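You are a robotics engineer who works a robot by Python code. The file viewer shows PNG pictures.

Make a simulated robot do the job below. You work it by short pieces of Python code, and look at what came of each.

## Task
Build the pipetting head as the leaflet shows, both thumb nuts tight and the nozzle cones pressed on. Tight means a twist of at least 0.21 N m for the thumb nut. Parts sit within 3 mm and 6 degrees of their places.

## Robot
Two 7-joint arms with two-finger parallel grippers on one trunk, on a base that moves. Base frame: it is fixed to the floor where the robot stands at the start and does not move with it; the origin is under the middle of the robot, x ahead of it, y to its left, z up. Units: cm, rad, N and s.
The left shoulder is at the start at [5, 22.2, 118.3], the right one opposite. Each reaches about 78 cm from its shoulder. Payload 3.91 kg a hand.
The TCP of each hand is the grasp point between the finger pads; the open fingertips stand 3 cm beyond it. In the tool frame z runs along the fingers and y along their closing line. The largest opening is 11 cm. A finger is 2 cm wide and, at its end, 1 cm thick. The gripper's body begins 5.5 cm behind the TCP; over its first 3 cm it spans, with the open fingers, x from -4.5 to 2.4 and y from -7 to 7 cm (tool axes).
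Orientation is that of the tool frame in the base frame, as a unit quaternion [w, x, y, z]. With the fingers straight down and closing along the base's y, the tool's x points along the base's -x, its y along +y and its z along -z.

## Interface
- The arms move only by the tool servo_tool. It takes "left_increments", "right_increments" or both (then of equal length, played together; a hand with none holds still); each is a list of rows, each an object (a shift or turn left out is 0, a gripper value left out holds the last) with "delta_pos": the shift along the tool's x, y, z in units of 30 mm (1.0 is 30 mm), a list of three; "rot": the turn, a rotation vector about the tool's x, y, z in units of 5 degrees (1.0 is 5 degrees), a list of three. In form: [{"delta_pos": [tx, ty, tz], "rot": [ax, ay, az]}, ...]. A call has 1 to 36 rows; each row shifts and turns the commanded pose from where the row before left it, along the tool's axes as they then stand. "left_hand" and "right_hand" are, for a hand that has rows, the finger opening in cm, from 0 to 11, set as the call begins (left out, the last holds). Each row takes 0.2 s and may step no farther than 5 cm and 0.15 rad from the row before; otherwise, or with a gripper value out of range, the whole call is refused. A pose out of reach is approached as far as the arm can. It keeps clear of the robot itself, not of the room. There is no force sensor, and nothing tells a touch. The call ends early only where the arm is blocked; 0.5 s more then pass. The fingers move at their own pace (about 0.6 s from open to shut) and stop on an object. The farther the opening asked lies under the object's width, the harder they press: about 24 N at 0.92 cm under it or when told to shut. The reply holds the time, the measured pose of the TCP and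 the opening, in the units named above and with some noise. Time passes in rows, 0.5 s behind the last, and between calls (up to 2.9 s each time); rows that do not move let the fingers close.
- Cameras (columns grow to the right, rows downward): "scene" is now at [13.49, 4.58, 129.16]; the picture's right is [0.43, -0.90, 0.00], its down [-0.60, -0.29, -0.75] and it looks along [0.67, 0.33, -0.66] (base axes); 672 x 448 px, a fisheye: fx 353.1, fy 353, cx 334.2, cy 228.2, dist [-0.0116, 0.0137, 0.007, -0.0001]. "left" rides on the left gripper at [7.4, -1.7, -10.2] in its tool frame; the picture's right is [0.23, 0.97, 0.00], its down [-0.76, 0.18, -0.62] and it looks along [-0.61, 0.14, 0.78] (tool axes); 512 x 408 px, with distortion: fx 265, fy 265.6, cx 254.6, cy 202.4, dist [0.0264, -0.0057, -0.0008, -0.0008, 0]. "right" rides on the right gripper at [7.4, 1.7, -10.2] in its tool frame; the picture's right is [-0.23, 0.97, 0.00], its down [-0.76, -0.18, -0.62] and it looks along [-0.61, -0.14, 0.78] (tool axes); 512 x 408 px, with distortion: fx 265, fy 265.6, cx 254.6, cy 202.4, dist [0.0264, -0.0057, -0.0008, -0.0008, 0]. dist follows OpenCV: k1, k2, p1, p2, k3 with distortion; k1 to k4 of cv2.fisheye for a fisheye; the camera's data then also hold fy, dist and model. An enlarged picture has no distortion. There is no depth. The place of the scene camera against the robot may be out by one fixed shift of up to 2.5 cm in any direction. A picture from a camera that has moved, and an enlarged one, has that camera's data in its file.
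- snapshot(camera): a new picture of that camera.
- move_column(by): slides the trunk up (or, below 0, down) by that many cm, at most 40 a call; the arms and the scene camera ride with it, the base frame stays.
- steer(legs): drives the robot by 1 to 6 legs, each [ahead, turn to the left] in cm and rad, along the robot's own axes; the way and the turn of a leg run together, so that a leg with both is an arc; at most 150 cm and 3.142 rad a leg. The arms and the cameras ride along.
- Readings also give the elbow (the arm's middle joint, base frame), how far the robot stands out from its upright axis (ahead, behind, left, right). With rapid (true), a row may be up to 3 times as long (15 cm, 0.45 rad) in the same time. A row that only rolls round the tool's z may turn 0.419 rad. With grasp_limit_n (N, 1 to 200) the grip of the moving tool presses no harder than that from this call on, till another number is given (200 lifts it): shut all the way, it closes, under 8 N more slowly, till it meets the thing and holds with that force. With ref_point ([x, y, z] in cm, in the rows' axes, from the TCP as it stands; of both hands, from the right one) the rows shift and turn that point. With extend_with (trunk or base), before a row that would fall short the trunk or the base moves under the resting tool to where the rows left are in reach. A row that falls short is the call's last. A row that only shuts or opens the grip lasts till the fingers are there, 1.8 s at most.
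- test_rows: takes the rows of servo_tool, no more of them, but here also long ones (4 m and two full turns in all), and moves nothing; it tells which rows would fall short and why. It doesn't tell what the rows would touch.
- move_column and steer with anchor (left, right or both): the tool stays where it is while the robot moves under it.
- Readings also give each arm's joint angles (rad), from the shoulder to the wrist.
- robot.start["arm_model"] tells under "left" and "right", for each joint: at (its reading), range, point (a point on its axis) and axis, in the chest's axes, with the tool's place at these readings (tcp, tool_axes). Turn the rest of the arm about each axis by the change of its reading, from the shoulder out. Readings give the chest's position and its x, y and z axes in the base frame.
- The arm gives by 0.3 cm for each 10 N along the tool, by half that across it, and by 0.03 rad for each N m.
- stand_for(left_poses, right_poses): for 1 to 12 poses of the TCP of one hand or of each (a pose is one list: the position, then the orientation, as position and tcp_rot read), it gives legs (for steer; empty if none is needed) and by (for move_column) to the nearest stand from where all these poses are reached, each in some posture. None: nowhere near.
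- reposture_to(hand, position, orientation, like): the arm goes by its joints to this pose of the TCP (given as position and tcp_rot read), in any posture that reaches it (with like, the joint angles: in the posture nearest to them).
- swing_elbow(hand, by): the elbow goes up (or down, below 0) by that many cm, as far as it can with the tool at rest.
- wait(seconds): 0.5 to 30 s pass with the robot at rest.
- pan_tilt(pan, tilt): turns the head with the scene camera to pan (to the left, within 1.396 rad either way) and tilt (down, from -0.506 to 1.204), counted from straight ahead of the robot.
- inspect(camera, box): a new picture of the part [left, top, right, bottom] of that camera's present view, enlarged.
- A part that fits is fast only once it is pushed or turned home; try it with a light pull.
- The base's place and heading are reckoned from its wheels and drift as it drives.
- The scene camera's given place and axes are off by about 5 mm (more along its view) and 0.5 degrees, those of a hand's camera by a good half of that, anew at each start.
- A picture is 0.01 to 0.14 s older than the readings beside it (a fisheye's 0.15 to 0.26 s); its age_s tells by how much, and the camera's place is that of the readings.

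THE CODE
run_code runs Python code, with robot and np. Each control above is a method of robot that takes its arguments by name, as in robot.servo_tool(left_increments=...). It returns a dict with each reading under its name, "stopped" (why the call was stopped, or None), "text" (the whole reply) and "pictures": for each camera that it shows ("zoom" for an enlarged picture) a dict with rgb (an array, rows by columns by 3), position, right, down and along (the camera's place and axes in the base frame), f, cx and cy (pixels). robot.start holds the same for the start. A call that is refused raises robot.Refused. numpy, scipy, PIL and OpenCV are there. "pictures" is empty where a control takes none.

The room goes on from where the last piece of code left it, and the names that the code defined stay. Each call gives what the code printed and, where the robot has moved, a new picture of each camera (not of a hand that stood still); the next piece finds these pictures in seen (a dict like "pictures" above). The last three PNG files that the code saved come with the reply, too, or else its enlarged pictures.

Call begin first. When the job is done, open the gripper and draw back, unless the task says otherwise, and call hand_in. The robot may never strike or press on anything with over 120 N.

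Request:
begin()

```text
The code runs in /workdir/runs/start0.
t: 0.0
left_position: [21.52, 26.54, 123.1]
left_tcp_rot: [0.0, 0.001, 1.0, 0.0]
left_grip_width: 10.97
left_joint angles: [0.323, 2.203, 0.461, 2.231, -0.585, 1.723, -2.353]
left_elbow: [0.7, 45.72, 136.23]
right_position: [40.22, -3.3, 114.83]
right_tcp_rot: [-0.001, 0.0, 1.0, 0.0]
right_grip_width: 10.97
right_joint angles: [1.812, 0.326, -1.354, 1.637, -1.314, 1.841, -1.77]
right_elbow: [33.0, -29.7, 125.3]
trunk travel left (down, up): [-42.5, 5.7]
robot x, y, heading: [0.59, 0.04, 0.0]
stands out: [44.7, 29.3, 53.1, 36.0]
chest position: [-0.06, -0.03, 118.23]
chest axes: [[1.0, 0.0, 0.0], [0.0, 1.0, 0.0], [0.0, 0.0, 1.0]]
head pan, tilt: [0.45, 0.724]
at 0 s; pictures: scene, right, left
```

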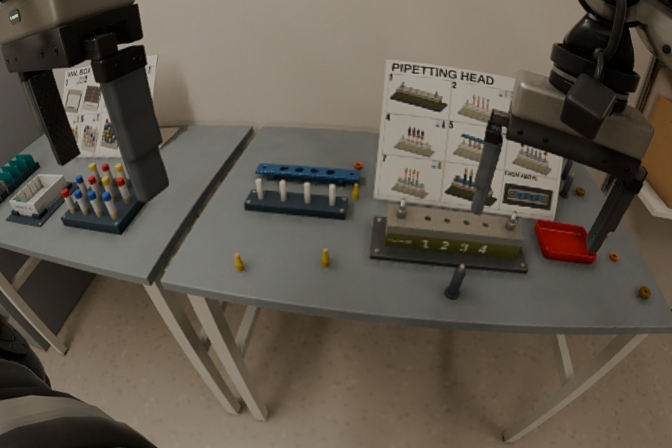

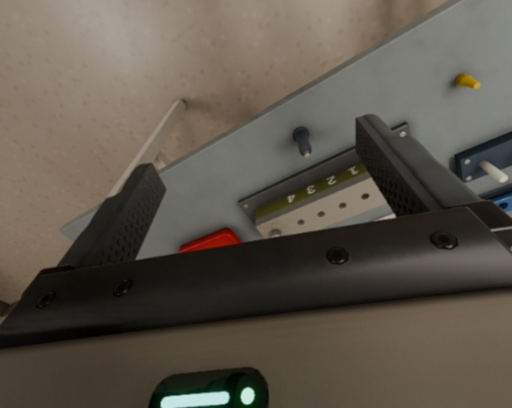

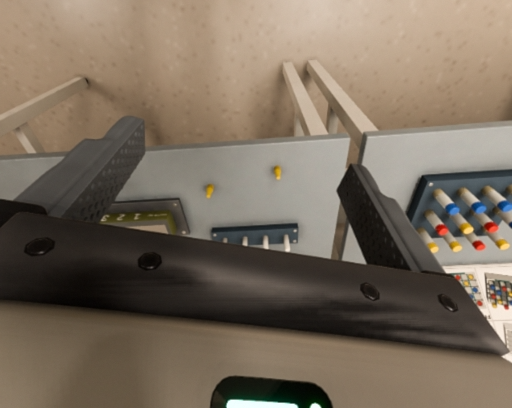

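```python
print(robot.start.keys())
print(robot.start['text'])
print(robot.start['arm_model'])
for k,v in robot.start['pictures'].items():
    print(k,{a:b for a,b in v.items() if a!='rgb'})
r=robot.inspect(camera='scene',box=[370,50,570,230])
r=robot.inspect(camera='scene',box=[220,140,380,290])
r=robot.inspect(camera='scene',box=[500,150,672,320])
print(r['text'])
print({a:b for a,b in r['pictures']['zoom'].items() if a!='rgb'})
```

```text
dict_keys(['stopped', 'text', 't', 'left_position', 'left_tcp_rot', 'left_grip_width', 'left_joint angles', 'left_elbow', 'right_position', 'right_tcp_rot', 'right_grip_width', 'right_joint angles', 'right_elbow', 'trunk travel left (down, up)', 'robot x, y, heading', 'stands out', 'chest position', 'chest axes', 'head pan, tilt', 'pictures', 'arm_model'])
t: 0.0
left_position: [21.52, 26.54, 123.1]
left_tcp_rot: [0.0, 0.001, 1.0, 0.0]
left_grip_width: 10.97
left_joint angles: [0.323, 2.203, 0.461, 2.231, -0.585, 1.723, -2.353]
left_elbow: [0.7, 45.72, 136.23]
right_position: [40.22, -3.3, 114.83]
right_tcp_rot: [-0.001, 0.0, 1.0, 0.0]
right_grip_width: 10.97
right_joint angles: [1.812, 0.326, -1.354, 1.637, -1.314, 1.841, -1.77]
right_elbow: [33.0, -29.7, 125.3]
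trunk travel left (down, up): [-42.5, 5.7]
robot x, y, heading: [0.59, 0.04, 0.0]
stands out: [44.7, 29.3, 53.1, 36.0]
chest position: [-0.06, -0.03, 118.23]
chest axes: [[1.0, 0.0, 0.0], [0.0, 1.0, 0.0], [0.0, 0.0, 1.0]]
head pan, tilt: [0.45, 0.724]
{'left': {'at': [0.32236, 2.20191, 0.46077, 2.22983, -0.58416, 1.72194, -2.35201], 'range': [[-1.15192, 2.96706], [-0.40143, 2.56563], [-2.56563, 2.56563], [0.03491, 2.51327], [-2.86234, 2.86234], [-2.00713, 2.00713], [-3.00197, 3.00197]], 'point': [[5.0, 15.78, 0.0], [5.0, 22.22, 0.0], [3.33, 29.43, 5.0], [0.91, 45.73, 17.9], [7.93, 40.21, 20.94], [21.57, 26.47, 23.89], [21.57, 26.47, 18.39]], 'axis': [[0.0, -1.0, 0.0], [0.9485, 0.0, 0.3168], [0.1869, -0.8074, -0.5597], [0.6508, 0.5285, -0.5451], [-0.6962, 0.7018, -0.1507], [0.7099, 0.7043, 0.0002], [-0.0002, -0.0001, 1.0]], 'slides': [False, False, False, False, False, False, False], 'tcp': [21.57, 26.47, 4.89], 'tool_axes': [[-1.0, -0.0002, -0.0002], [-0.0002, 1.0, 0.0001], [0.0002, 0.0001, -1.0]]}, 'right': {'at': [1.81235, 0.3255, -1.35455, 1.63764, -1.31353, 1.84132, -1.76924], 'range': [[-1.15192, 2.96706], [-0.40143, 2.56563], [-2.56563, 2.56563], [0.03491, 2.51327], [-2.86234, 2.86234], [-2.00713, 2.00713], [-3.00197, 3.00197]], 'point': [[5.0, -15.78, 0.0], [5.0, -22.22, 0.0], [13.21, -25.08, 2.02], [32.88, -29.89, 7.31], [36.5, -21.7, 10.26], [40.22, -3.2, 15.5], [40.22, -3.2, 10.0]], 'axis': [[0.0, -1.0, 0.0], [0.2392, 0.0, -0.971], [0.92, -0.3198, 0.2266], [-0.3003, -0.2033, 0.9319], [0.19, 0.9447, 0.2673], [-0.9804, 0.1972, 0.0001], [-0.0001, 0.0002, -1.0]], 'slides': [False, False, False, False, False, False, False], 'tcp': [40.22, -3.2, -3.5], 'tool_axes': [[-1.0, 0.0, 0.0001], [0.0, 1.0, 0.0002], [-0.0001, 0.0002, -1.0]]}}
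scene {'position': array([ 13.49,   4.58, 129.16]), 'right': array([ 0.4345, -0.9007,  0.    ]), 'down': array([-0.5972, -0.2881, -0.7486]), 'along': array([ 0.6742,  0.3252, -0.6631]), 'f': 353.1, 'cx': 334.2, 'cy': 228.2, 'fy': 353.0, 'dist': array([-0.0116,  0.0137,  0.007 , -0.0001]), 'model': 'fisheye', 'age_s': 0.203}
right {'position': array([ 32.76,  -1.32, 124.99]), 'right': array([2.287e-01, 9.735e-01, 4.000e-04]), 'down': array([ 0.7613, -0.1791,  0.6231]), 'along': array([ 0.6066, -0.1422, -0.7821]), 'f': 265.0, 'cx': 254.6, 'cy': 202.4, 'fy': 265.6, 'dist': array([ 0.0264, -0.0057, -0.0008, -0.0008,  0.    ]), 'model': 'radial', 'age_s': 0.039}
left {'position': array([ 14.25,  24.78, 133.55]), 'right': array([-0.2271,  0.9739, -0.0016]), 'down': array([0.7614, 0.1786, 0.6232]), 'along': array([ 0.6071,  0.1402, -0.7821]), 'f': 265.0, 'cx': 254.6, 'cy': 202.4, 'fy': 265.6, 'dist': array([ 0.0264, -0.0057, -0.0008, -0.0008,  0.    ]), 'model': 'radial', 'age_s': 0.022}
2.02 times; it has an f, cx and cy of its own
{'position': array([ 13.49,   4.58, 129.16]), 'right': array([ 0.4345, -0.9007,  0.    ]), 'down': array([-0.5972, -0.2881, -0.7486]), 'along': array([ 0.6742,  0.3252, -0.6631]), 'f': 713.5, 'cx': -363.0, 'cy': 313.9, 'age_s': 0.203}
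at 0 s; pictures: 002_zoom.png, 003_zoom.png, 004_zoom.png
```

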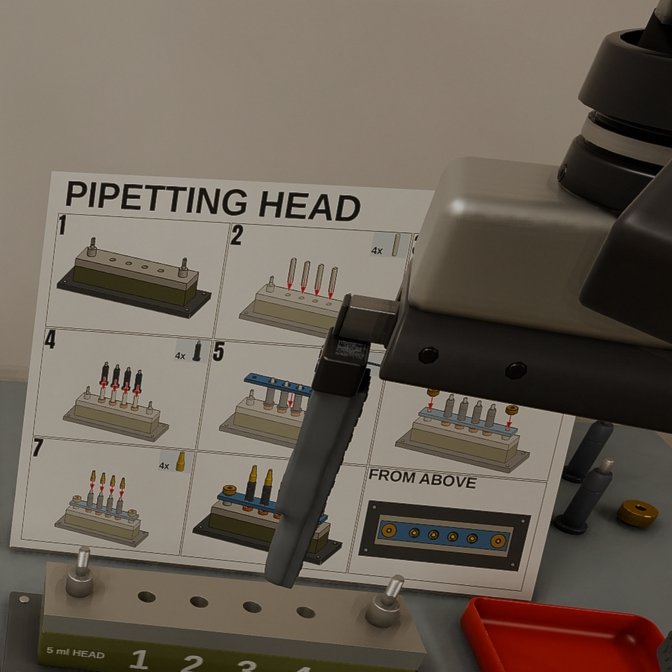

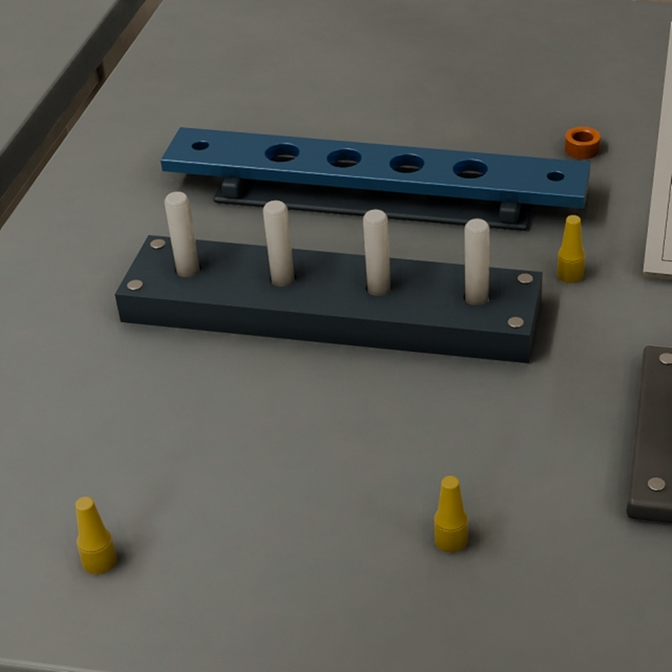

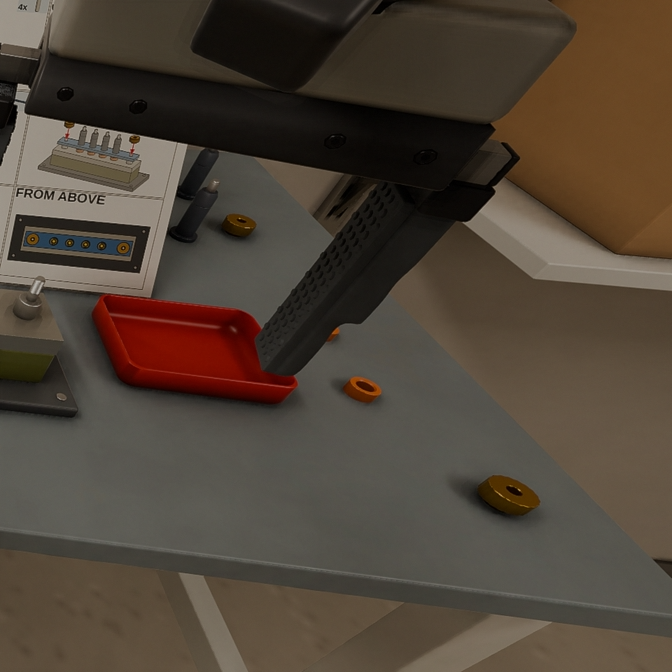

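```python
import numpy as np, cv2
from scipy.spatial.transform import Rotation as Rot
from PIL import Image
np.set_printoptions(precision=3,suppress=True,linewidth=160)
def q2R(q): return Rot.from_quat([q[1],q[2],q[3],q[0]]).as_matrix()
def R2q(R):
    q=Rot.from_matrix(R).as_quat(); return [q[3],q[0],q[1],q[2]]
S={'last':robot.start}
def upd(r):
    if 'left_position' in r and 'right_position' in r: S['last']=r
    else:
        d=dict(S['last']); d.update(r); S['last']=d
    return r
def pose(h):
    r=S['last']; return np.array(r[h+'_position'],float), q2R(r[h+'_tcp_rot'])
def ray(pic,u,v):
    f=pic['f']; fy=pic.get('fy',f)
    K=np.array([[f,0,pic['cx']],[0,fy,pic['cy']],[0,0,1.]])
    p=np.array([[[u,v]]],float)
    m=pic.get('model')
    if m=='fisheye':
        n=cv2.fisheye.undistortPoints(p,K,np.array(pic['dist'],float))[0,0]
    elif m=='radial':
        n=cv2.undistortPoints(p,K,np.array(pic['dist'],float))[0,0]
    else:
        n=np.array([(u-pic['cx'])/f,(v-pic['cy'])/fy])
    d=n[0]*np.array(pic['right'])+n[1]*np.array(pic['down'])+np.array(pic['along'])
    return np.array(pic['position'],float), d/np.linalg.norm(d)
def onz(pic,u,v,z):
    o,d=ray(pic,u,v); return o+d*(z-o[2])/d[2]
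def proj(pic,P):
    P=np.atleast_2d(np.array(P,float))-np.array(pic['position'])
    C=np.stack([P@np.array(pic['right']),P@np.array(pic['down']),P@np.array(pic['along'])],1)
    f=pic['f']; fy=pic.get('fy',f)
    K=np.array([[f,0,pic['cx']],[0,fy,pic['cy']],[0,0,1.]])
    m=pic.get('model')
    if m=='fisheye':
        o=cv2.fisheye.projectPoints(C[None],np.zeros(3),np.zeros(3),K,np.array(pic['dist'],float))[0][0]
    elif m=='radial':
        o=cv2.projectPoints(C,np.zeros(3),np.zeros(3),K,np.array(pic['dist'],float))[0][:,0]
    else:
        o=np.stack([f*C[:,0]/C[:,2]+pic['cx'],fy*C[:,1]/C[:,2]+pic['cy']],1)
    return o if len(o)>1 else o[0]
def tri(obs):
    A=np.zeros((3,3));b=np.zeros(3);rs=[]
    for pic,u,v in obs:
        o,d=ray(pic,u,v); M=np.eye(3)-np.outer(d,d); A+=M; b+=M@o; rs.append((o,M))
    P=np.linalg.solve(A,b)
    return P,[float(np.linalg.norm(M@(P-o))) for o,M in rs]
st=robot.start['pictures']
print(tri([(st['scene'],325,266),(st['left'],209,187),(st['right'],461,79)]))
print(tri([(st['scene'],239,270),(st['left'],278,169)]))
print(tri([(st['scene'],452,294),(st['right'],301,134)]))
rows=[{'delta_pos':[0.3,-1.0,-0.1]}]*9
print(robot.test_rows(right_increments=rows)['text'])
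r=robot.servo_tool(right_increments=rows)
print(r['text']); print(r.keys())
upd(r)
r=robot.inspect(camera='scene',box=[370,55,570,225])
```

```text
(array([47.972, 22.746, 87.179]), [0.5405104709399848, 0.3411668856510041, 0.2590754781753611])
(array([41.838, 36.291, 84.931]), [0.15244358730472096, 0.15244358730473706])
(array([51.765,  1.891, 85.4  ]), [0.11340016534079247, 0.11340016534080193])
every row is in reach
t: 2.3
left_position: [21.52, 26.54, 123.1]
left_tcp_rot: [0.0, 0.001, 1.0, 0.0]
left_grip_width: 10.97
left_joint angles: [0.323, 2.199, 0.457, 2.236, -0.586, 1.719, -2.349]
left_elbow: [0.72, 45.7, 136.5]
right_position: [32.12, -30.36, 117.5]
right_tcp_rot: [0.0, 0.001, 1.0, 0.002]
right_grip_width: 10.97
right_joint angles: [2.018, 1.251, -1.41, 2.063, -1.138, 2.002, -2.222]
right_elbow: [15.23, -49.84, 123.56]
right joints allow a turn about the tool's z of: [5.236, -0.698]
trunk travel left (down, up): [-42.5, 5.7]
robot x, y, heading: [0.59, 0.04, 0.0]
stands out: [36.8, 29.3, 53.2, 56.3]
chest position: [0.03, -0.02, 118.54]
chest axes: [[1.0, 0.0, 0.0], [0.0, 1.0, -0.0001], [0.0, 0.0001, 1.0]]
head pan, tilt: [0.449, 0.724]
dict_keys(['stopped', 'text', 't', 'left_position', 'left_tcp_rot', 'left_grip_width', 'left_joint angles', 'left_elbow', 'right_position', 'right_tcp_rot', 'right_grip_width', 'right_joint angles', 'right_elbow', "right joints allow a turn about the tool's z of", 'trunk travel left (down, up)', 'robot x, y, heading', 'stands out', 'chest position', 'chest axes', 'head pan, tilt', 'pictures'])
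at 2 s; pictures: scene, right, 007_zoom.png
```

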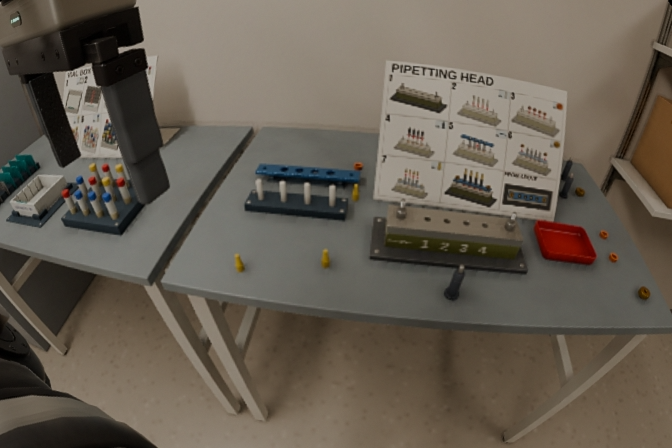

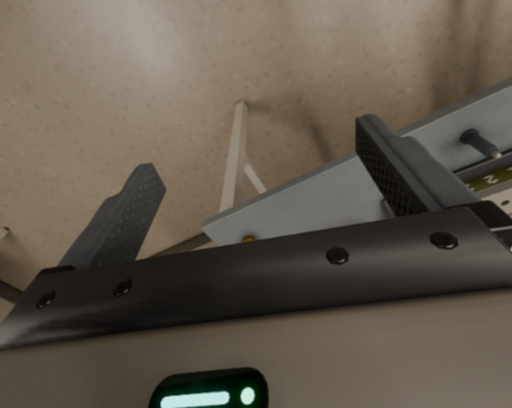

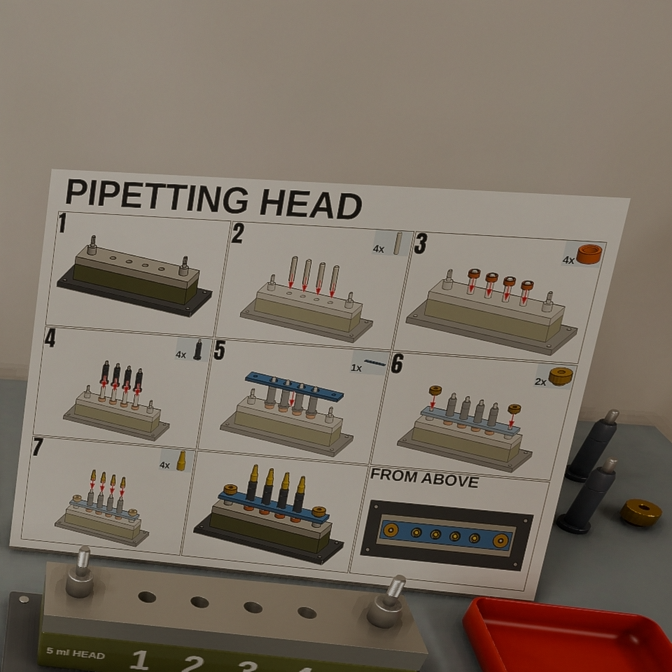

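```python
def zoom(box,cam='scene'):
    return robot.inspect(camera=cam,box=[int(b) for b in box])['pictures']['zoom']
a=zoom([448,78,512,142]); b=zoom([505,85,569,149]); c=zoom([382,108,446,172])
```

```text
at 2 s; pictures: 009_zoom.png, 010_zoom.png, 011_zoom.png
```

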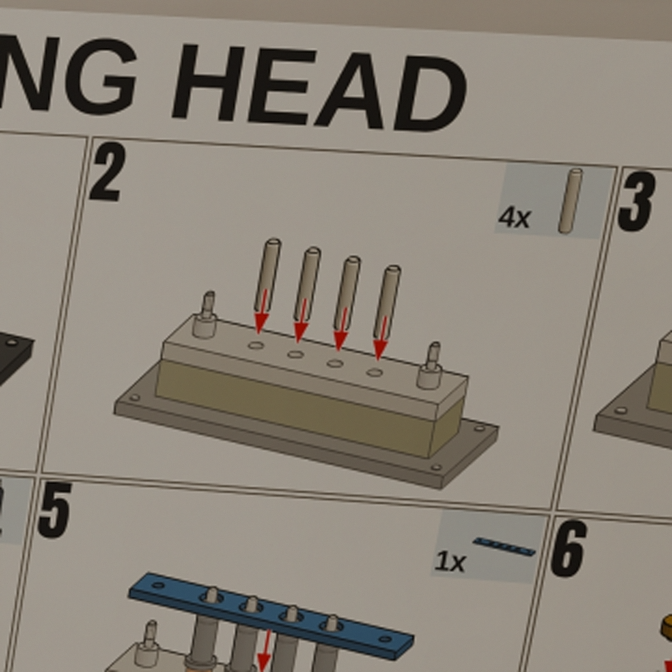

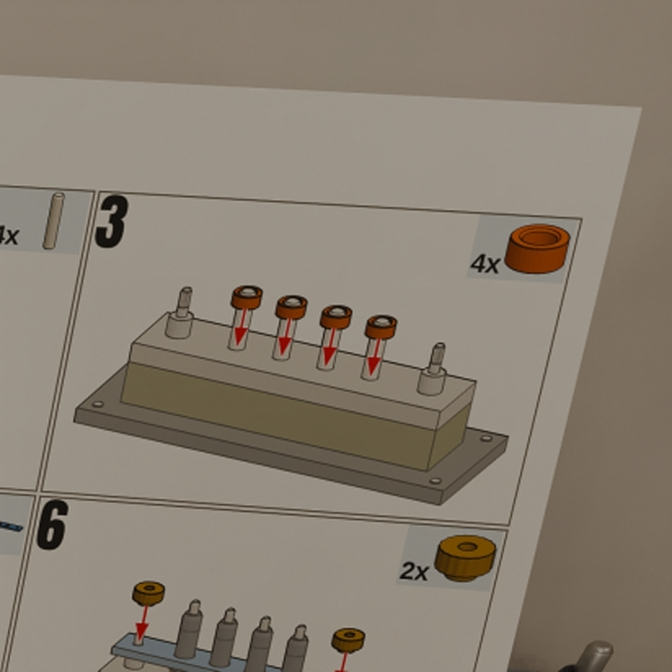

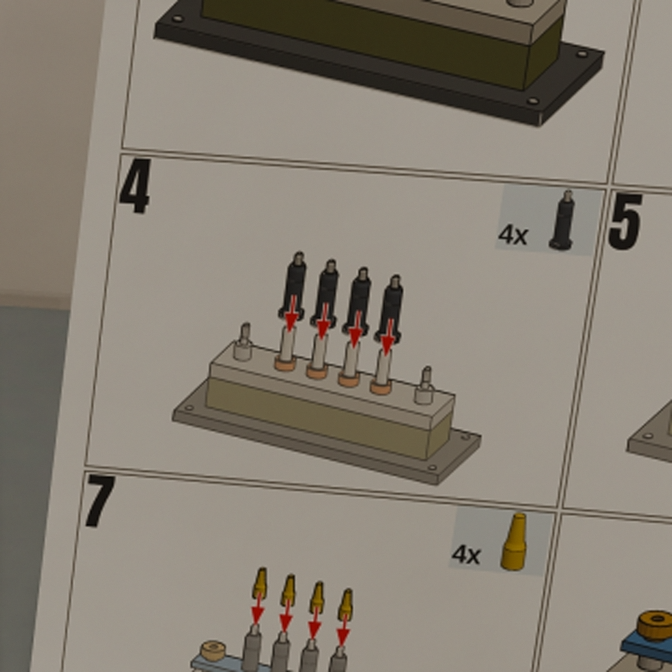

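```python
a=zoom([443,112,507,176]); b=zoom([503,122,567,186]); c=zoom([378,148,442,212])
```

```text
at 2 s; pictures: 012_zoom.png, 013_zoom.png, 014_zoom.png
```

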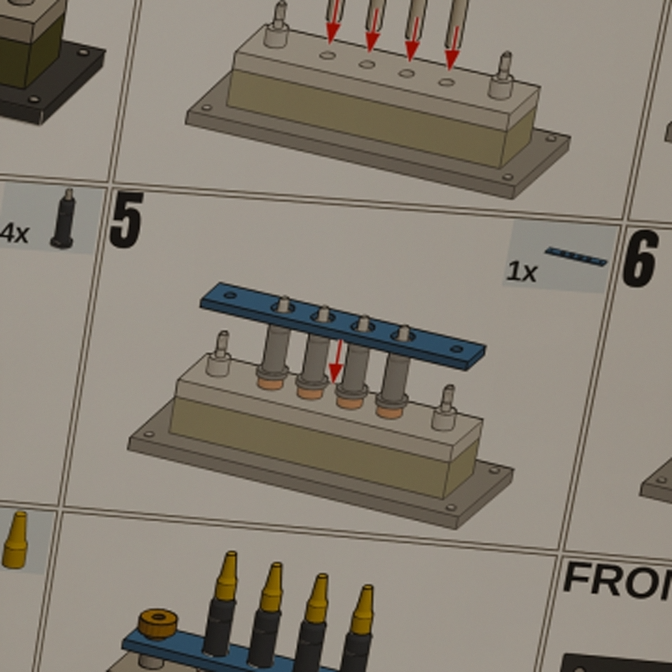

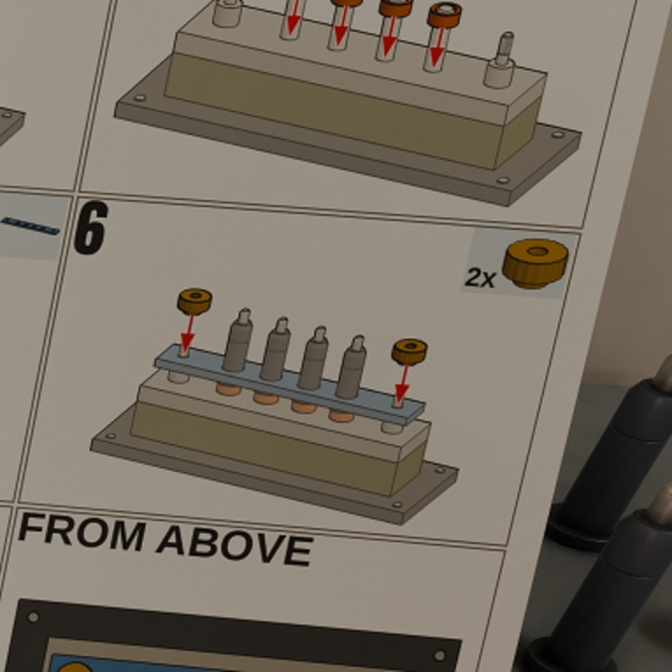

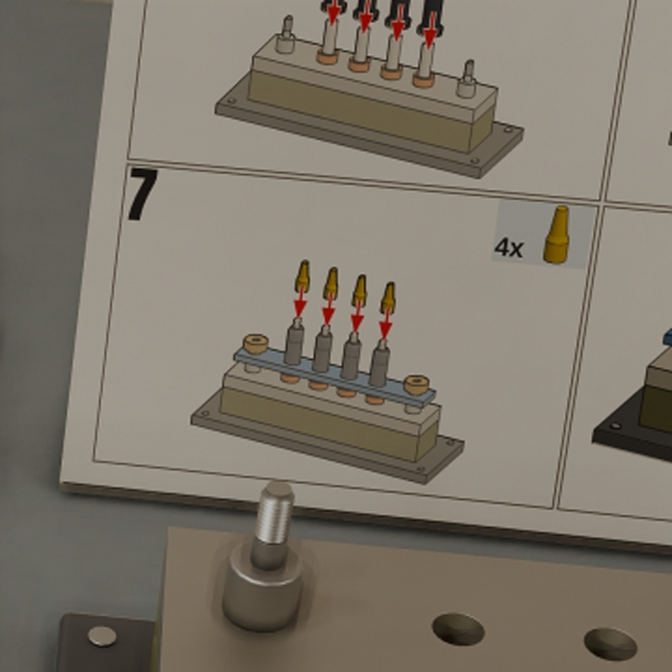

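```python
a=zoom([440,155,504,219]); b=zoom([497,162,561,226]); c=zoom([365,180,535,310])
```

```text
at 2 s; pictures: 015_zoom.png, 016_zoom.png, 017_zoom.png
```

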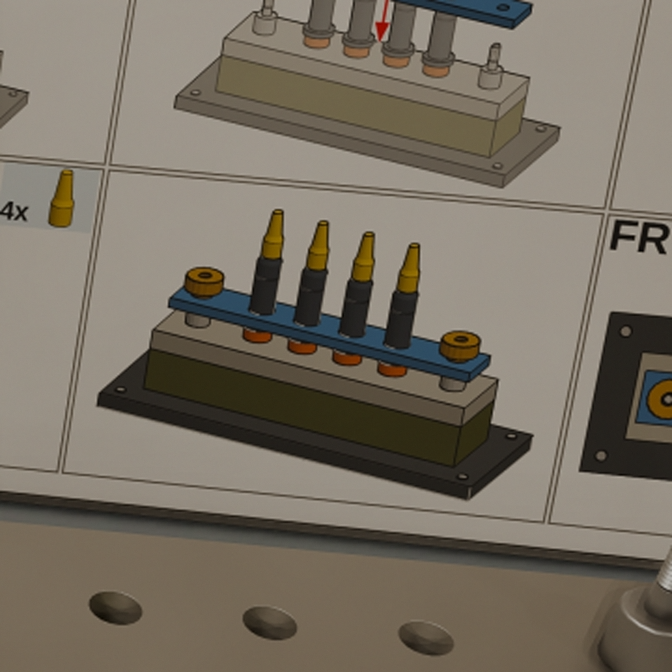

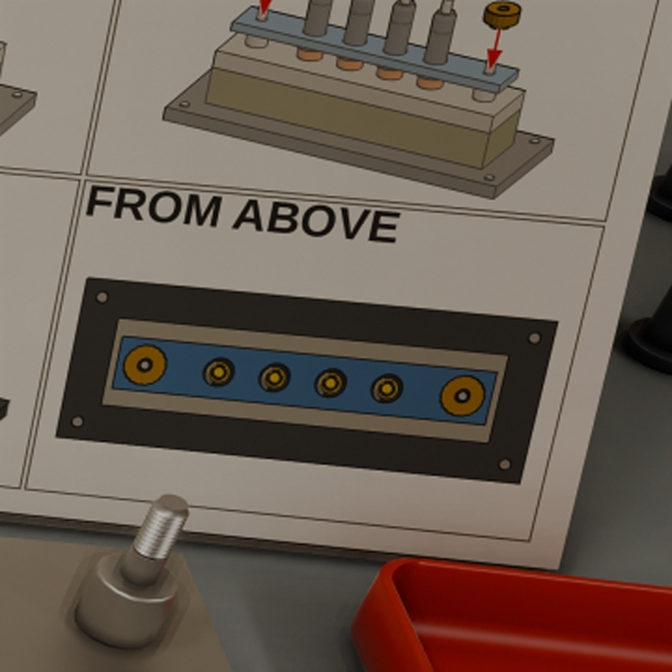

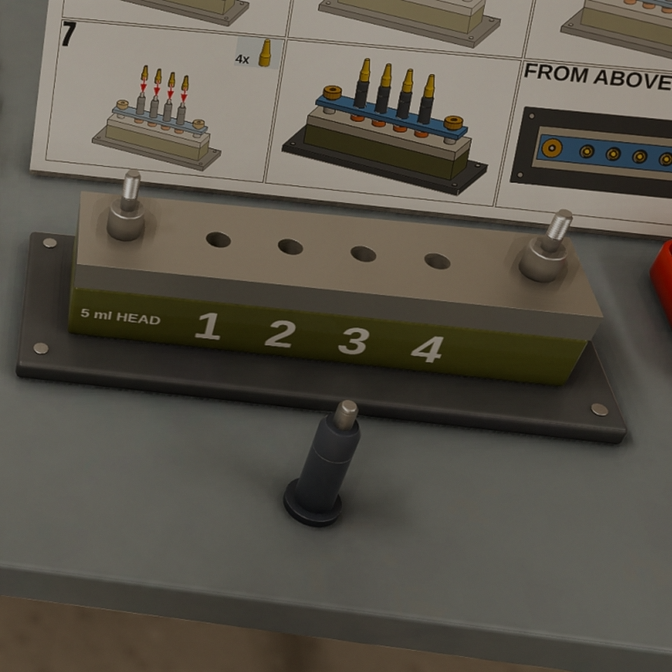

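```python
sc=seen['scene']
pts={'tableFL':(162,282),'tableF2':(400,320),'tableF3':(660,328),'tableBL':(260,128),'tableBR':(585,160),'cone1':(239,270),'cone2':(325,266),'cone3':(356,199),'ring1':(358,167),'ring2':(603,236),'ring3':(613,259),'nut1':(644,295),'nut2':(579,193),'barrel1':(452,294),'barrel2':(564,195),'barrel3':(563,181),'leafBL':(374,199),'leafBR':(553,221),'baseFL':(370,260),'baseFR':(527,272),'rackFL':(246,212),'rackFR':(346,220),'trayFL':(545,258),'trayFR':(594,263)}
for k,(u,v) in pts.items(): print(k,onz(sc,u,v,85))
# top-down orthoimage
def ortho(pic,z,x0,x1,y0,y1,res=0.15):
    xs=np.arange(x1,x0,-res); ys=np.arange(y1,y0,-res)
    X,Y=np.meshgrid(xs,ys,indexing='ij')
    P=np.stack([X.ravel(),Y.ravel(),np.full(X.size,z)],1)
    uv=proj(pic,P).reshape(X.shape+(2,)).astype(np.float32)
    return cv2.remap(np.ascontiguousarray(pic['rgb']),uv[...,0],uv[...,1],cv2.INTER_LINEAR)
Image.fromarray(ortho(sc,85,20,130,-50,70)).save('o.png')
```

```text
tableFL [32.663 47.304 85.   ]
tableF2 [44.096  8.348 85.   ]
tableF3 [ 59.697 -41.881  85.   ]
tableBL [89.471 65.74  85.   ]
tableBR [122.932 -31.527  85.   ]
cone1 [41.724 36.331 85.   ]
cone2 [49.177 23.525 85.   ]
cone3 [68.867 26.216 85.   ]
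ring1 [80.901 30.782 85.   ]
ring2 [ 82.999 -30.568  85.   ]
ring3 [ 75.65  -32.144  85.   ]
nut1 [ 67.457 -39.155  85.   ]
nut2 [ 99.308 -25.851  85.   ]
barrel1 [52.324  1.96  85.   ]
barrel2 [ 95.49  -20.866  85.   ]
barrel3 [103.014 -21.287  85.   ]
leafBL [70.547 22.805 85.   ]
leafBR [ 82.107 -16.875  85.   ]
baseFL [53.783 17.145 85.   ]
baseFR [ 63.018 -10.841  85.   ]
rackFL [55.226 44.736 85.   ]
rackFR [61.727 25.298 85.   ]
trayFL [ 68.55  -14.605  85.   ]
trayFR [ 72.075 -26.576  85.   ]
at 2 s; pictures: o.png
```

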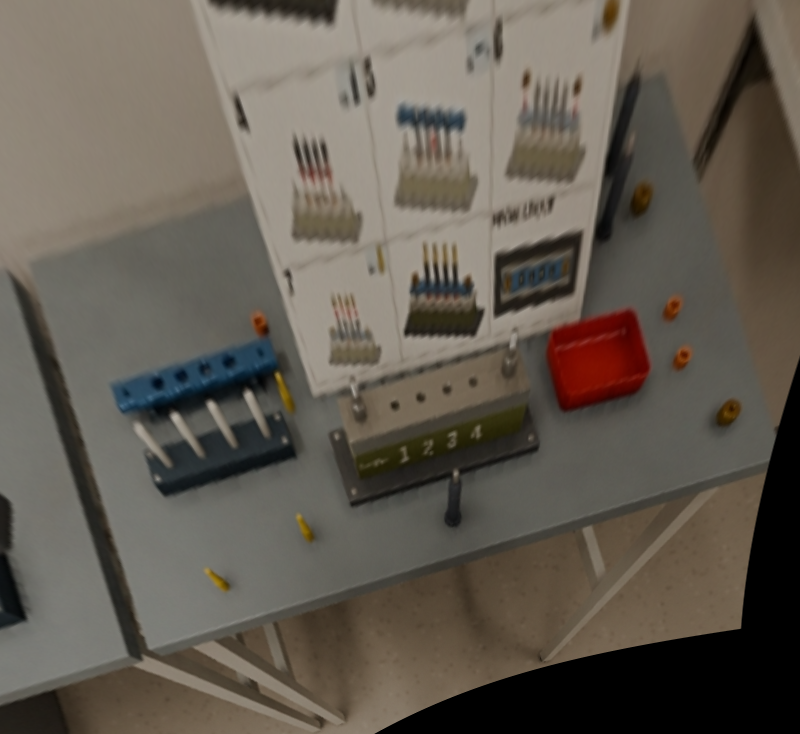

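```python
ims=[]
for p,t in [(-0.7,0.7),(0.0,1.2),(1.2,0.8)]:
    r=upd(robot.pan_tilt(pan=p,tilt=t))
    pic=robot.snapshot(camera='scene')['pictures']['scene']
    Image.fromarray(pic['rgb']).save(f'look{len(ims)}.png'); ims.append(pic)
    print(pic['position'],r['head pan, tilt'])
```

```text
[ 12.16  -6.88 129.58] [-0.7, 0.702]
[ 10.62  -0.01 125.17] [-0.002, 1.201]
[  7.65   9.36 128.54] [1.199, 0.801]
at 7 s; pictures: scene, look0.png, look1.png, look2.png
```

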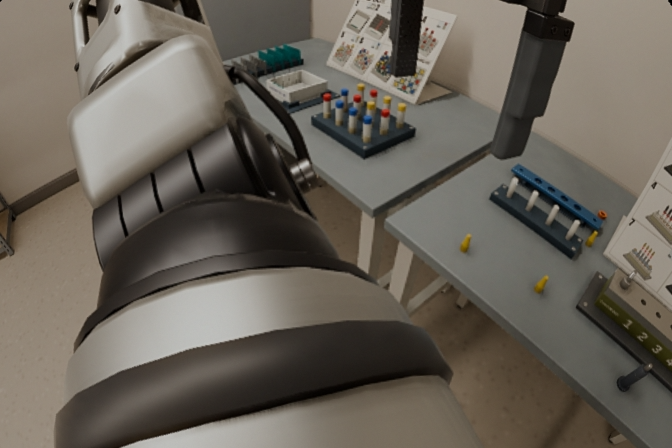

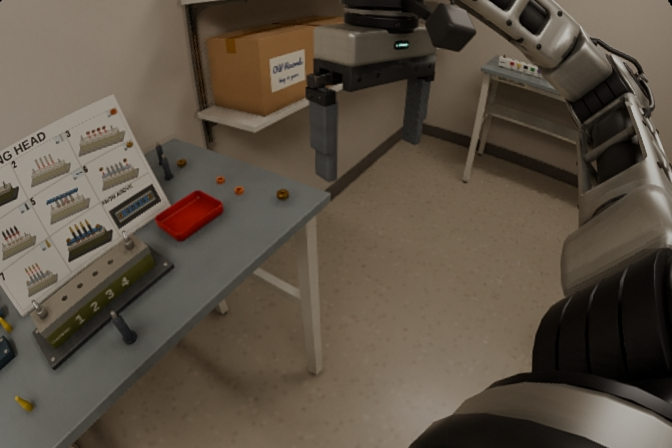

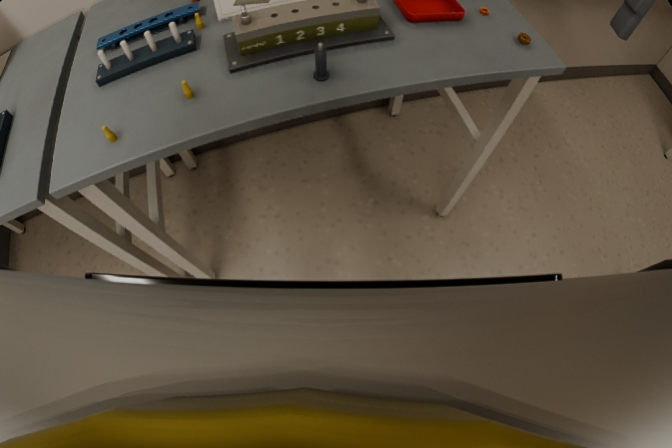

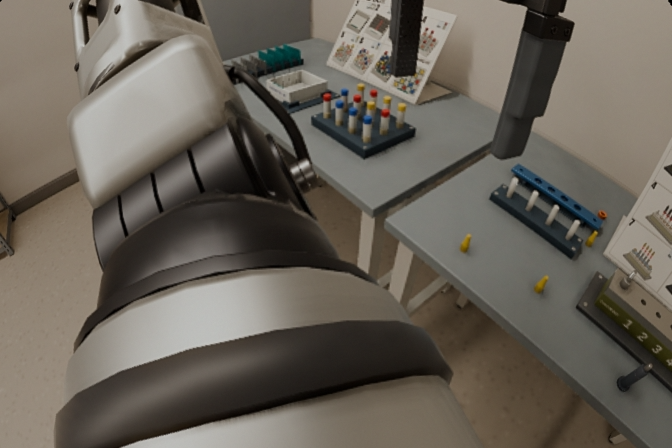

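```python
import time
def Rz(a): return Rot.from_rotvec([0,0,a]).as_matrix()
def Ry(a): return Rot.from_rotvec([0,a,0]).as_matrix()
def Rx(a): return Rot.from_rotvec([a,0,0]).as_matrix()
RD=np.diag([-1.,1,-1])
def mkrows(p0,R0,wps,v=3.0,w=0.12):
    rows=[]
    for p1,R1 in wps:
        p1=np.array(p1,float)
        rv=Rot.from_matrix(R0.T@R1).as_rotvec()
        n=max(1,int(np.ceil(max(np.linalg.norm(p1-p0)/v,np.linalg.norm(rv)/w))))
        Rc=R0
        for i in range(n):
            rows.append({'delta_pos':[float(x) for x in Rc.T@(p1-p0)/n/3],'rot':[float(x) for x in rv/n/np.radians(5)]})
            Rc=Rc@Rot.from_rotvec(rv/n).as_matrix()
        p0,R0=p1,R1
    return rows
def play(h,rows,grip=None,**kw):
    r=None
    for i in range(0,len(rows),36):
        a={h+'_increments':rows[i:i+36]}
        if grip is not None: a[h+'_hand']=float(grip)
        a.update(kw)
        r=upd(robot.servo_tool(**a))
        if r['stopped']:
            print('STOPPED',r['stopped']); break
    return r
def show(h):
    r=S['last']; p,R=pose(h)
    print(h,p,'z',R[:,2],'x',R[:,0],'grip',r[h+'_grip_width'],'q',r[h+'_joint angles'],'t',r['t'])
def path(h,wps,grip=None,v=3.0,w=0.12,**kw):
    p0,R0=pose(h)
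    return play(h,mkrows(p0,R0,wps,v,w),grip,**kw)
def test(h,wps,v=100,w=1.0):
    p0,R0=pose(h)
    return robot.test_rows(**{h+'_increments':mkrows(p0,R0,wps,v,w)})['text']
def roll(h,ang,step=0.35,grip=None,**kw):
    n=int(np.ceil(abs(ang)/step))
    return play(h,[{'rot':[0,0,float(ang/n/np.radians(5))]}]*n,grip,**kw)
def snap(c): return robot.snapshot(camera=c)['pictures'][c]
upd(robot.pan_tilt(pan=0,tilt=0.75))
r=roll('right',3.7); show('right'); print(r['text'])
```

```text
right [ 32.17 -30.23 117.48] z [ 0.001  0.002 -1.   ] x [ 0.846 -0.534 -0.001] grip 10.97 q [2.26, 1.244, -1.686, 2.058, -1.105, 1.932, 1.45] t 11.7
t: 11.7
left_position: [21.52, 26.54, 123.11]
left_tcp_rot: [0.0, 0.001, 1.0, 0.0]
left_grip_width: 10.97
left_joint angles: [0.323, 2.201, 0.459, 2.232, -0.585, 1.721, -2.351]
left_elbow: [0.72, 45.7, 136.5]
right_position: [32.17, -30.23, 117.48]
right_tcp_rot: [-0.001, 0.961, -0.278, 0.0]
right_grip_width: 10.97
right_joint angles: [2.26, 1.244, -1.686, 2.058, -1.105, 1.932, 1.45]
right_elbow: [14.08, -49.81, 125.67]
right joints allow a turn about the tool's z of: [1.571, -4.363]
trunk travel left (down, up): [-42.5, 5.7]
robot x, y, heading: [0.59, 0.04, 0.0]
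stands out: [39.9, 29.3, 53.2, 56.2]
chest position: [-0.03, 0.02, 118.38]
chest axes: [[1.0, 0.0, 0.0], [0.0, 1.0, 0.0], [0.0, 0.0, 1.0]]
head pan, tilt: [0.002, 0.752]
at 12 s; pictures: scene, right
```

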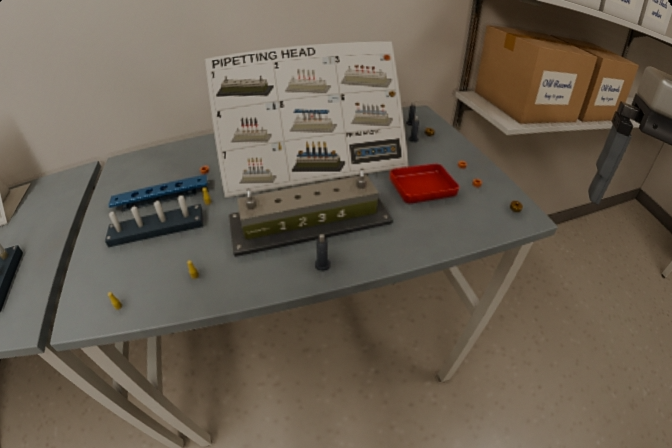

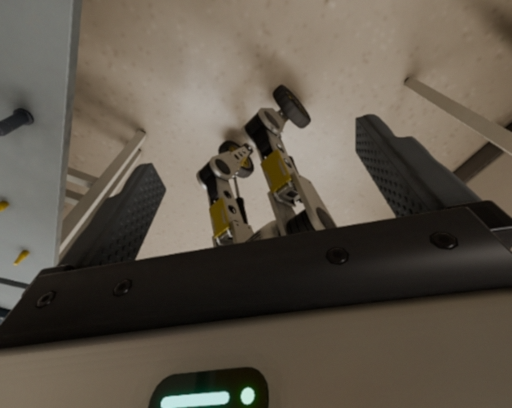

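```python
p,R=pose('right')
wp=[(np.array([22,-38,108.]),R@Rz(0.55)@Ry(-0.5))]
print(test('right',wp))
r=path('right',wp); show('right'); print(r['stands out'])
```

```text
every row is in reach
right [ 21.93 -37.95 108.01] z [-0.213  0.432 -0.876] x [ 0.393 -0.783 -0.482] grip 10.97 q [2.075, 1.857, -1.728, 2.103, -0.983, 1.972, 1.576] t 13.6
[31.1, 29.3, 53.0, 56.9]
at 14 s; pictures: scene, right
```

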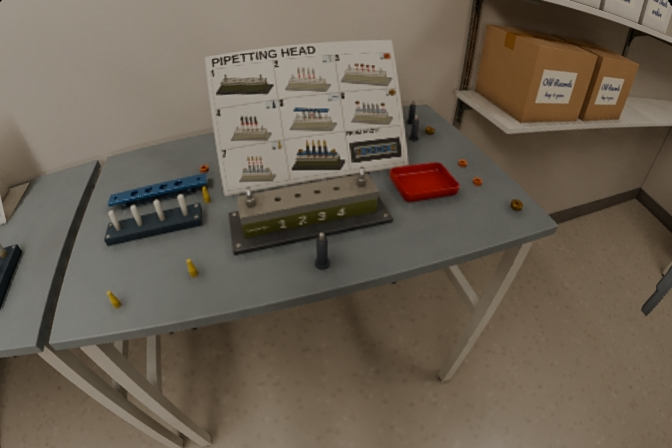

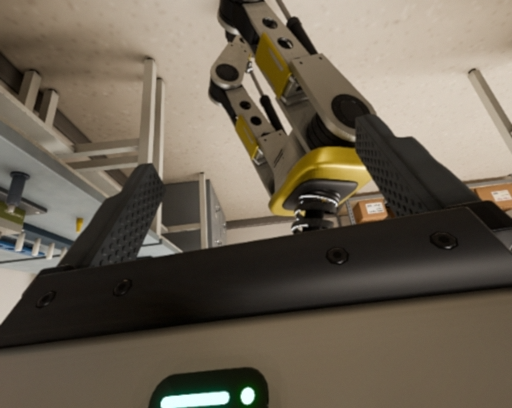

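```python
pic=seen['right']
def sym(pic,a,b):
    o,d1=ray(pic,*a); _,d2=ray(pic,*b)
    M=np.diag([1,-1,1.]); o2=M@o; d2=M@d2
    A=np.stack([d1,-d2],1); s=np.linalg.lstsq(A,o2-o,rcond=None)[0]
    return o+s[0]*d1,o2+s[1]*d2
print(sym(pic,(272,208),(310,153)))
print(sym(pic,(214,75),(222,8)))
print(sym(pic,(258,160),(290,95)))
z=zoom([170,0,400,240],'right')
```

```text
(array([ 1.384, 12.274, 87.562]), array([ 2.055, 12.282, 86.957]))
(array([14.919,  9.484, 45.181]), array([15.261,  9.485, 45.13 ]))
(array([ 3.591, 12.05 , 72.91 ]), array([ 3.525, 12.05 , 72.946]))
at 14 s; pictures: 031_zoom.png
```

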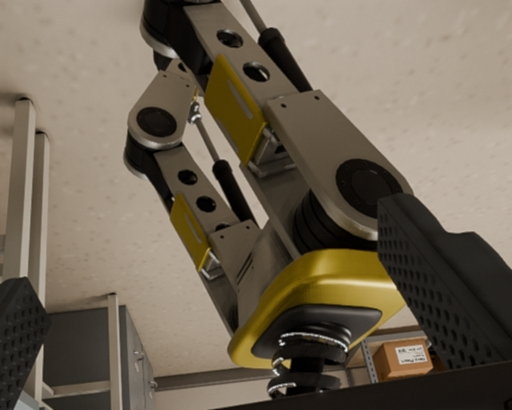

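```python
def yawR(a): # fingers down; a = azimuth of the tool's +x (camera side)
    return Rz(a-np.pi)@RD
r=path('right',[(np.array([27,-30,114.]),yawR(0.0)),(np.array([27,-28,116.]),yawR(np.pi/2))]); show('right')
r=upd(robot.steer(legs=[[0,-0.24],[25.5,0],[0,0.54]])); print(r['text'])
```

```text
right [ 27.01 -28.17 115.96] z [-0.001 -0.001 -1.   ] x [-0.006  1.    -0.001] grip 10.97 q [2.107, 1.314, -1.452, 2.274, -1.025, 1.95, -0.499] t 19.0
t: 23.2
left_position: [36.8, 25.84, 123.17]
left_tcp_rot: [0.0, -0.15, 0.989, 0.0]
left_grip_width: 10.97
left_joint angles: [0.323, 2.199, 0.459, 2.232, -0.586, 1.721, -2.351]
left_elbow: [11.31, 37.96, 135.84]
right_position: [58.24, -24.72, 115.99]
right_tcp_rot: [0.001, 0.592, 0.806, -0.001]
right_grip_width: 10.97
right_joint angles: [2.105, 1.316, -1.45, 2.278, -1.026, 1.948, -0.497]
right_elbow: [50.96, -50.25, 123.6]
trunk travel left (down, up): [-42.6, 5.7]
robot x, y, heading: [24.0, -5.8, 0.303]
stands out: [34.0, 29.3, 53.2, 56.8]
chest position: [23.99, -5.84, 118.35]
chest axes: [[0.9551, 0.2963, 0.0001], [-0.2963, 0.9551, 0.0002], [0.0, -0.0002, 1.0]]
head pan, tilt: [0.002, 0.752]
at 23 s; pictures: scene, right, left
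```

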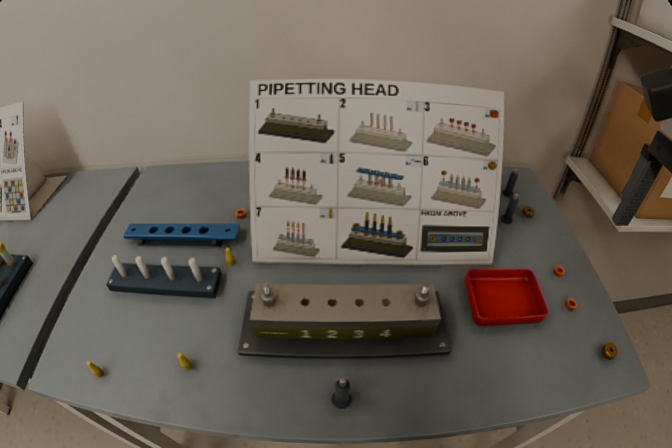

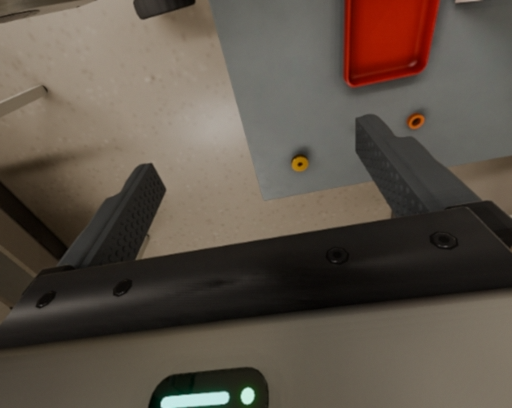

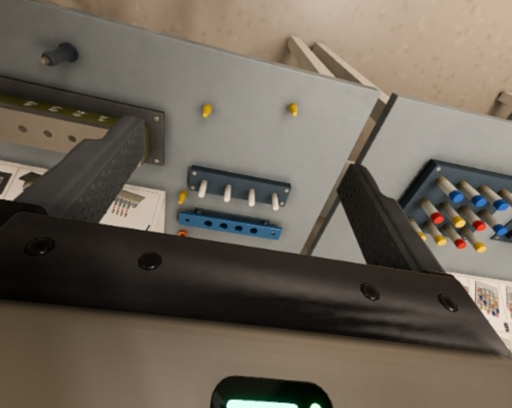

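```python
TA=0.30
RT=Rz(-TA)
def T(pic):
    d=dict(pic)
    for k in ('position','right','down','along'): d[k]=RT@np.array(pic[k],float)
    return d
def pose(h):
    r=S['last']; return RT@np.array(r[h+'_position'],float), RT@q2R(r[h+'_tcp_rot'])
def snap(c): return T(robot.snapshot(camera=c)['pictures'][c])
def zoom(box,cam='scene'):
    return T(robot.inspect(camera=cam,box=[int(round(b)) for b in box])['pictures']['zoom'])
def base():
    r=S['last']; x,y,hd=r['robot x, y, heading']; return (RT@np.array([x,y,0]))[:2],hd-TA
s0=T(sc); s1=T(seen['scene'])
print(base())
for n,a,b in [('TL',(386,61),(250,81)),('TR',(567,90),(505,92)),('BL',(374,199),(252,262)),('BR',(553,221),(493,264)),('nut1',(644,293),(609,350)),('ring1',(358,166),(241,213)),('cone1',(239,270),(98,373))]:
    print(n,tri([(s0,*a),(s1,*b)]))
show('left');show('right')
```

```text
(array([ 21.214, -12.633]), 0.0030000000000000027)
TL (array([ 88.778,   0.695, 110.843]), [0.11912666180641653, 0.11912666180643061])
TR (array([ 86.892, -40.12 , 111.27 ]), [0.08859899761920155, 0.08859899761919171])
BL (array([73.632,  1.022, 85.494]), [0.13187047109638478, 0.13187047109638064])
BR (array([ 73.497, -40.525,  84.941]), [0.09091212936830238, 0.09091212936831757])
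nut1 (array([ 53.659, -57.898,  84.719]), [0.08216546703210388, 0.08216546703209734])
ring1 (array([86.483,  5.558, 85.288]), [0.07219629659147826, 0.07219629659147611])
cone1 (array([50.909, 22.612, 84.756]), [0.11793046335043665, 0.11793046335043755])
left [ 42.793  13.811 123.17 ] z [ 0.  0. -1.] x [-1.    -0.001  0.   ] grip 10.97 q [0.323, 2.199, 0.459, 2.232, -0.586, 1.721, -2.351] t 23.2
right [ 48.334 -40.827 115.99 ] z [-0.    -0.003 -1.   ] x [-0.004  1.    -0.003] grip 10.97 q [2.105, 1.316, -1.45, 2.278, -1.026, 1.948, -0.497] t 23.2
at 23 s; pictures: none, as the robot has not moved
```

```python
CAMP={'left':np.array([7.4,-1.7,-10.2]),'right':np.array([7.4,1.7,-10.2])}
def camR(h):
    pic=robot.start['pictures'][h]; R=q2R(robot.start[h+'_tcp_rot'])
    return R.T@np.stack([pic['right'],pic['down'],pic['along']],1)
CAMR={h:camR(h) for h in ('left','right')}
print(CAMR)
def lookpose(h,c,target,Rref,up=0.35):
    v=CAMR[h]@np.array([0,-np.sin(up),np.cos(up)])
    a=Rref@v; b=np.array(target,float)-c; b/=np.linalg.norm(b)
    ax=np.cross(a,b); ang=np.arctan2(np.linalg.norm(ax),a@b)
    R=Rot.from_rotvec(ax/np.linalg.norm(ax)*ang).as_matrix()@Rref
    return np.array(c,float)-R@CAMP[h],R
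pr,Rr=lookpose('right',np.array([76,-54,125.]),[95,-35,85],yawR(np.pi))
print(pr,Rr); print(test('right',[(pr,Rr)]))
pl,Rl=lookpose('left',np.array([76,15,125.]),[95,-5,85],yawR(np.pi))
print(pl,Rl); print(test('left',[(pl,Rl)]))
```

```text
{'left': array([[ 0.229, -0.761, -0.607],
       [ 0.973,  0.18 ,  0.141],
       [ 0.002, -0.623,  0.782]]), 'right': array([[-0.229, -0.76 , -0.608],
       [ 0.974, -0.179, -0.142],
       [-0.001, -0.625,  0.781]])}
[ 84.386 -50.072 116.286] [[-0.981 -0.178  0.081]
 [-0.124  0.888  0.443]
 [-0.151  0.424 -0.893]]
right hand would fall short: row 2 (row 2: joint 7 at its end (1 is at the shoulder); short by 5.1 cm and 0.227 rad; no clear posture reaches the last pose from here; it does with the base 10.0 cm ahead and 0.0 to the left; it does with the tool turned by [0.227, -0.419, -0.227] rad about the base axes; with extend_with the robot looks for a place from which the rows are in reach)
[ 84.371  10.878 116.361] [[-0.98   0.183  0.079]
 [ 0.127  0.88  -0.459]
 [-0.154 -0.439 -0.885]]
left hand would fall short: row 1 (row 1: joint 2, 7 at its end (1 is at the shoulder); short by 5.4 cm and 0.052 rad; the last pose is in reach with the trunk moved by 5.0 cm; with extend_with the robot looks for a place from which the rows are in reach)
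at 23 s; pictures: scene
```

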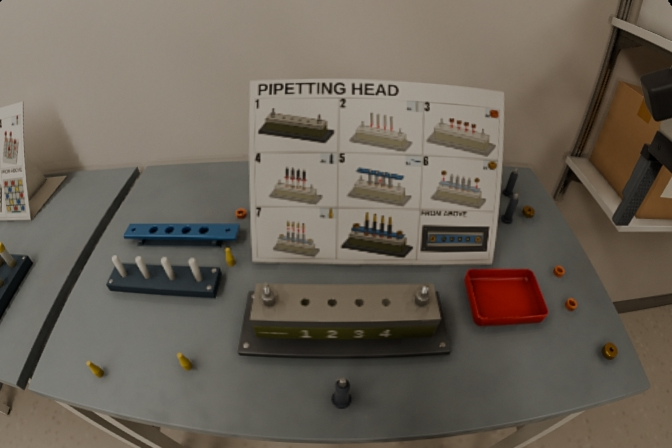

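```python
def look2(h,c,target,az,tilt,up=0.35):
    Rref=yawR(az)@Ry(tilt)
    return lookpose(h,np.array(c,float),target,Rref,up)
for c in ([82,-54,122.],[78,-56,118.]):
  for az in (0.0,0.6,1.0):
    pr,Rr=look2('right',c,[96,-35,85],az,0.5)
    print(c,az,pr,Rr[:,2],test('right',[(pr,Rr)]))
for c in ([82,15,122.],[78,17,118.]):
  for az in (0.0,-0.6,-1.0):
    pr,Rr=look2('left',c,[96,-5,85],az,0.5)
    print(c,az,pr,Rr[:,2],test('left',[(np.array([55,14,120.]),yawR(-np.pi/2)),(pr,Rr)]))
```

```text
[82, -54, 122.0] 0.0 [ 82.137 -47.856 110.868] [ 0.603  0.335 -0.724] every row is in reach
[82, -54, 122.0] 0.6 [ 82.527 -49.847 109.993] [ 0.572  0.496 -0.653] every row is in reach
[82, -54, 122.0] 1.0 [ 83.389 -51.021 109.716] [ 0.503  0.592 -0.63 ] every row is in reach
[78, -56, 118.0] 0.0 [ 79.476 -49.068 107.442] [ 0.686  0.377 -0.623] every row is in reach
[78, -56, 118.0] 0.6 [ 79.935 -50.969 106.483] [ 0.649  0.531 -0.545] every row is in reach
[78, -56, 118.0] 1.0 [ 80.793 -52.125 106.215] [ 0.58   0.625 -0.523] every row is in reach
[82, 15, 122.0] 0.0 [ 82.069   8.631 110.995] [ 0.599 -0.354 -0.718] every row is in reach
[82, 15, 122.0] -0.6 [ 82.467  10.611 110.075] [ 0.567 -0.513 -0.644] every row is in reach
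[82, 15, 122.0] -1.0 [ 83.335  11.78  109.771] [ 0.498 -0.606 -0.62 ] every row is in reach
[78, 17, 118.0] 0.0 [ 79.385   9.852 107.575] [ 0.68  -0.395 -0.617] every row is in reach
[78, 17, 118.0] -0.6 [ 79.854  11.739 106.573] [ 0.643 -0.546 -0.537] every row is in reach
[78, 17, 118.0] -1.0 [ 80.719  12.889 106.278] [ 0.574 -0.638 -0.513] every row is in reach
at 23 s; pictures: scene
```

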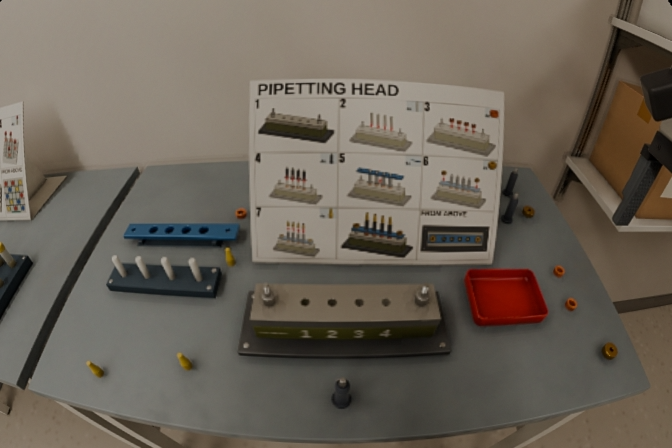

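```python
pr,Rr=look2('right',[82,-59,120.],[96,-35,85],0.6,0.5)
pl,Rl=look2('left',[82,20,120.],[96,-5,85],-0.6,0.5)
print(pr,pl)
print(test('right',[(np.array([60,-56,114.]),yawR(0.8)),(pr,Rr)]))
r=path('right',[(np.array([60,-56,114.]),yawR(0.8)),(pr,Rr)]); show('right')
r=path('left',[(np.array([55,18,118.]),yawR(-np.pi/2)),(pl,Rl)]); show('left')
```

```text
[ 82.499 -53.448 108.571] [ 82.43   14.244 108.67 ]
every row is in reach
right [ 82.537 -53.26  108.67 ] z [ 0.566  0.583 -0.583] x [0.573 0.229 0.787] grip 10.97 q [1.539, 1.023, -1.447, 0.916, -0.836, 1.094, -0.836] t 27.0
left [ 82.345  14.168 108.53 ] z [ 0.557 -0.595 -0.58 ] x [ 0.577 -0.226  0.785] grip 10.97 q [-1.035, 2.29, 0.721, 1.339, -0.218, 0.581, -0.885] t 32.6
at 33 s; pictures: scene, right, left
```

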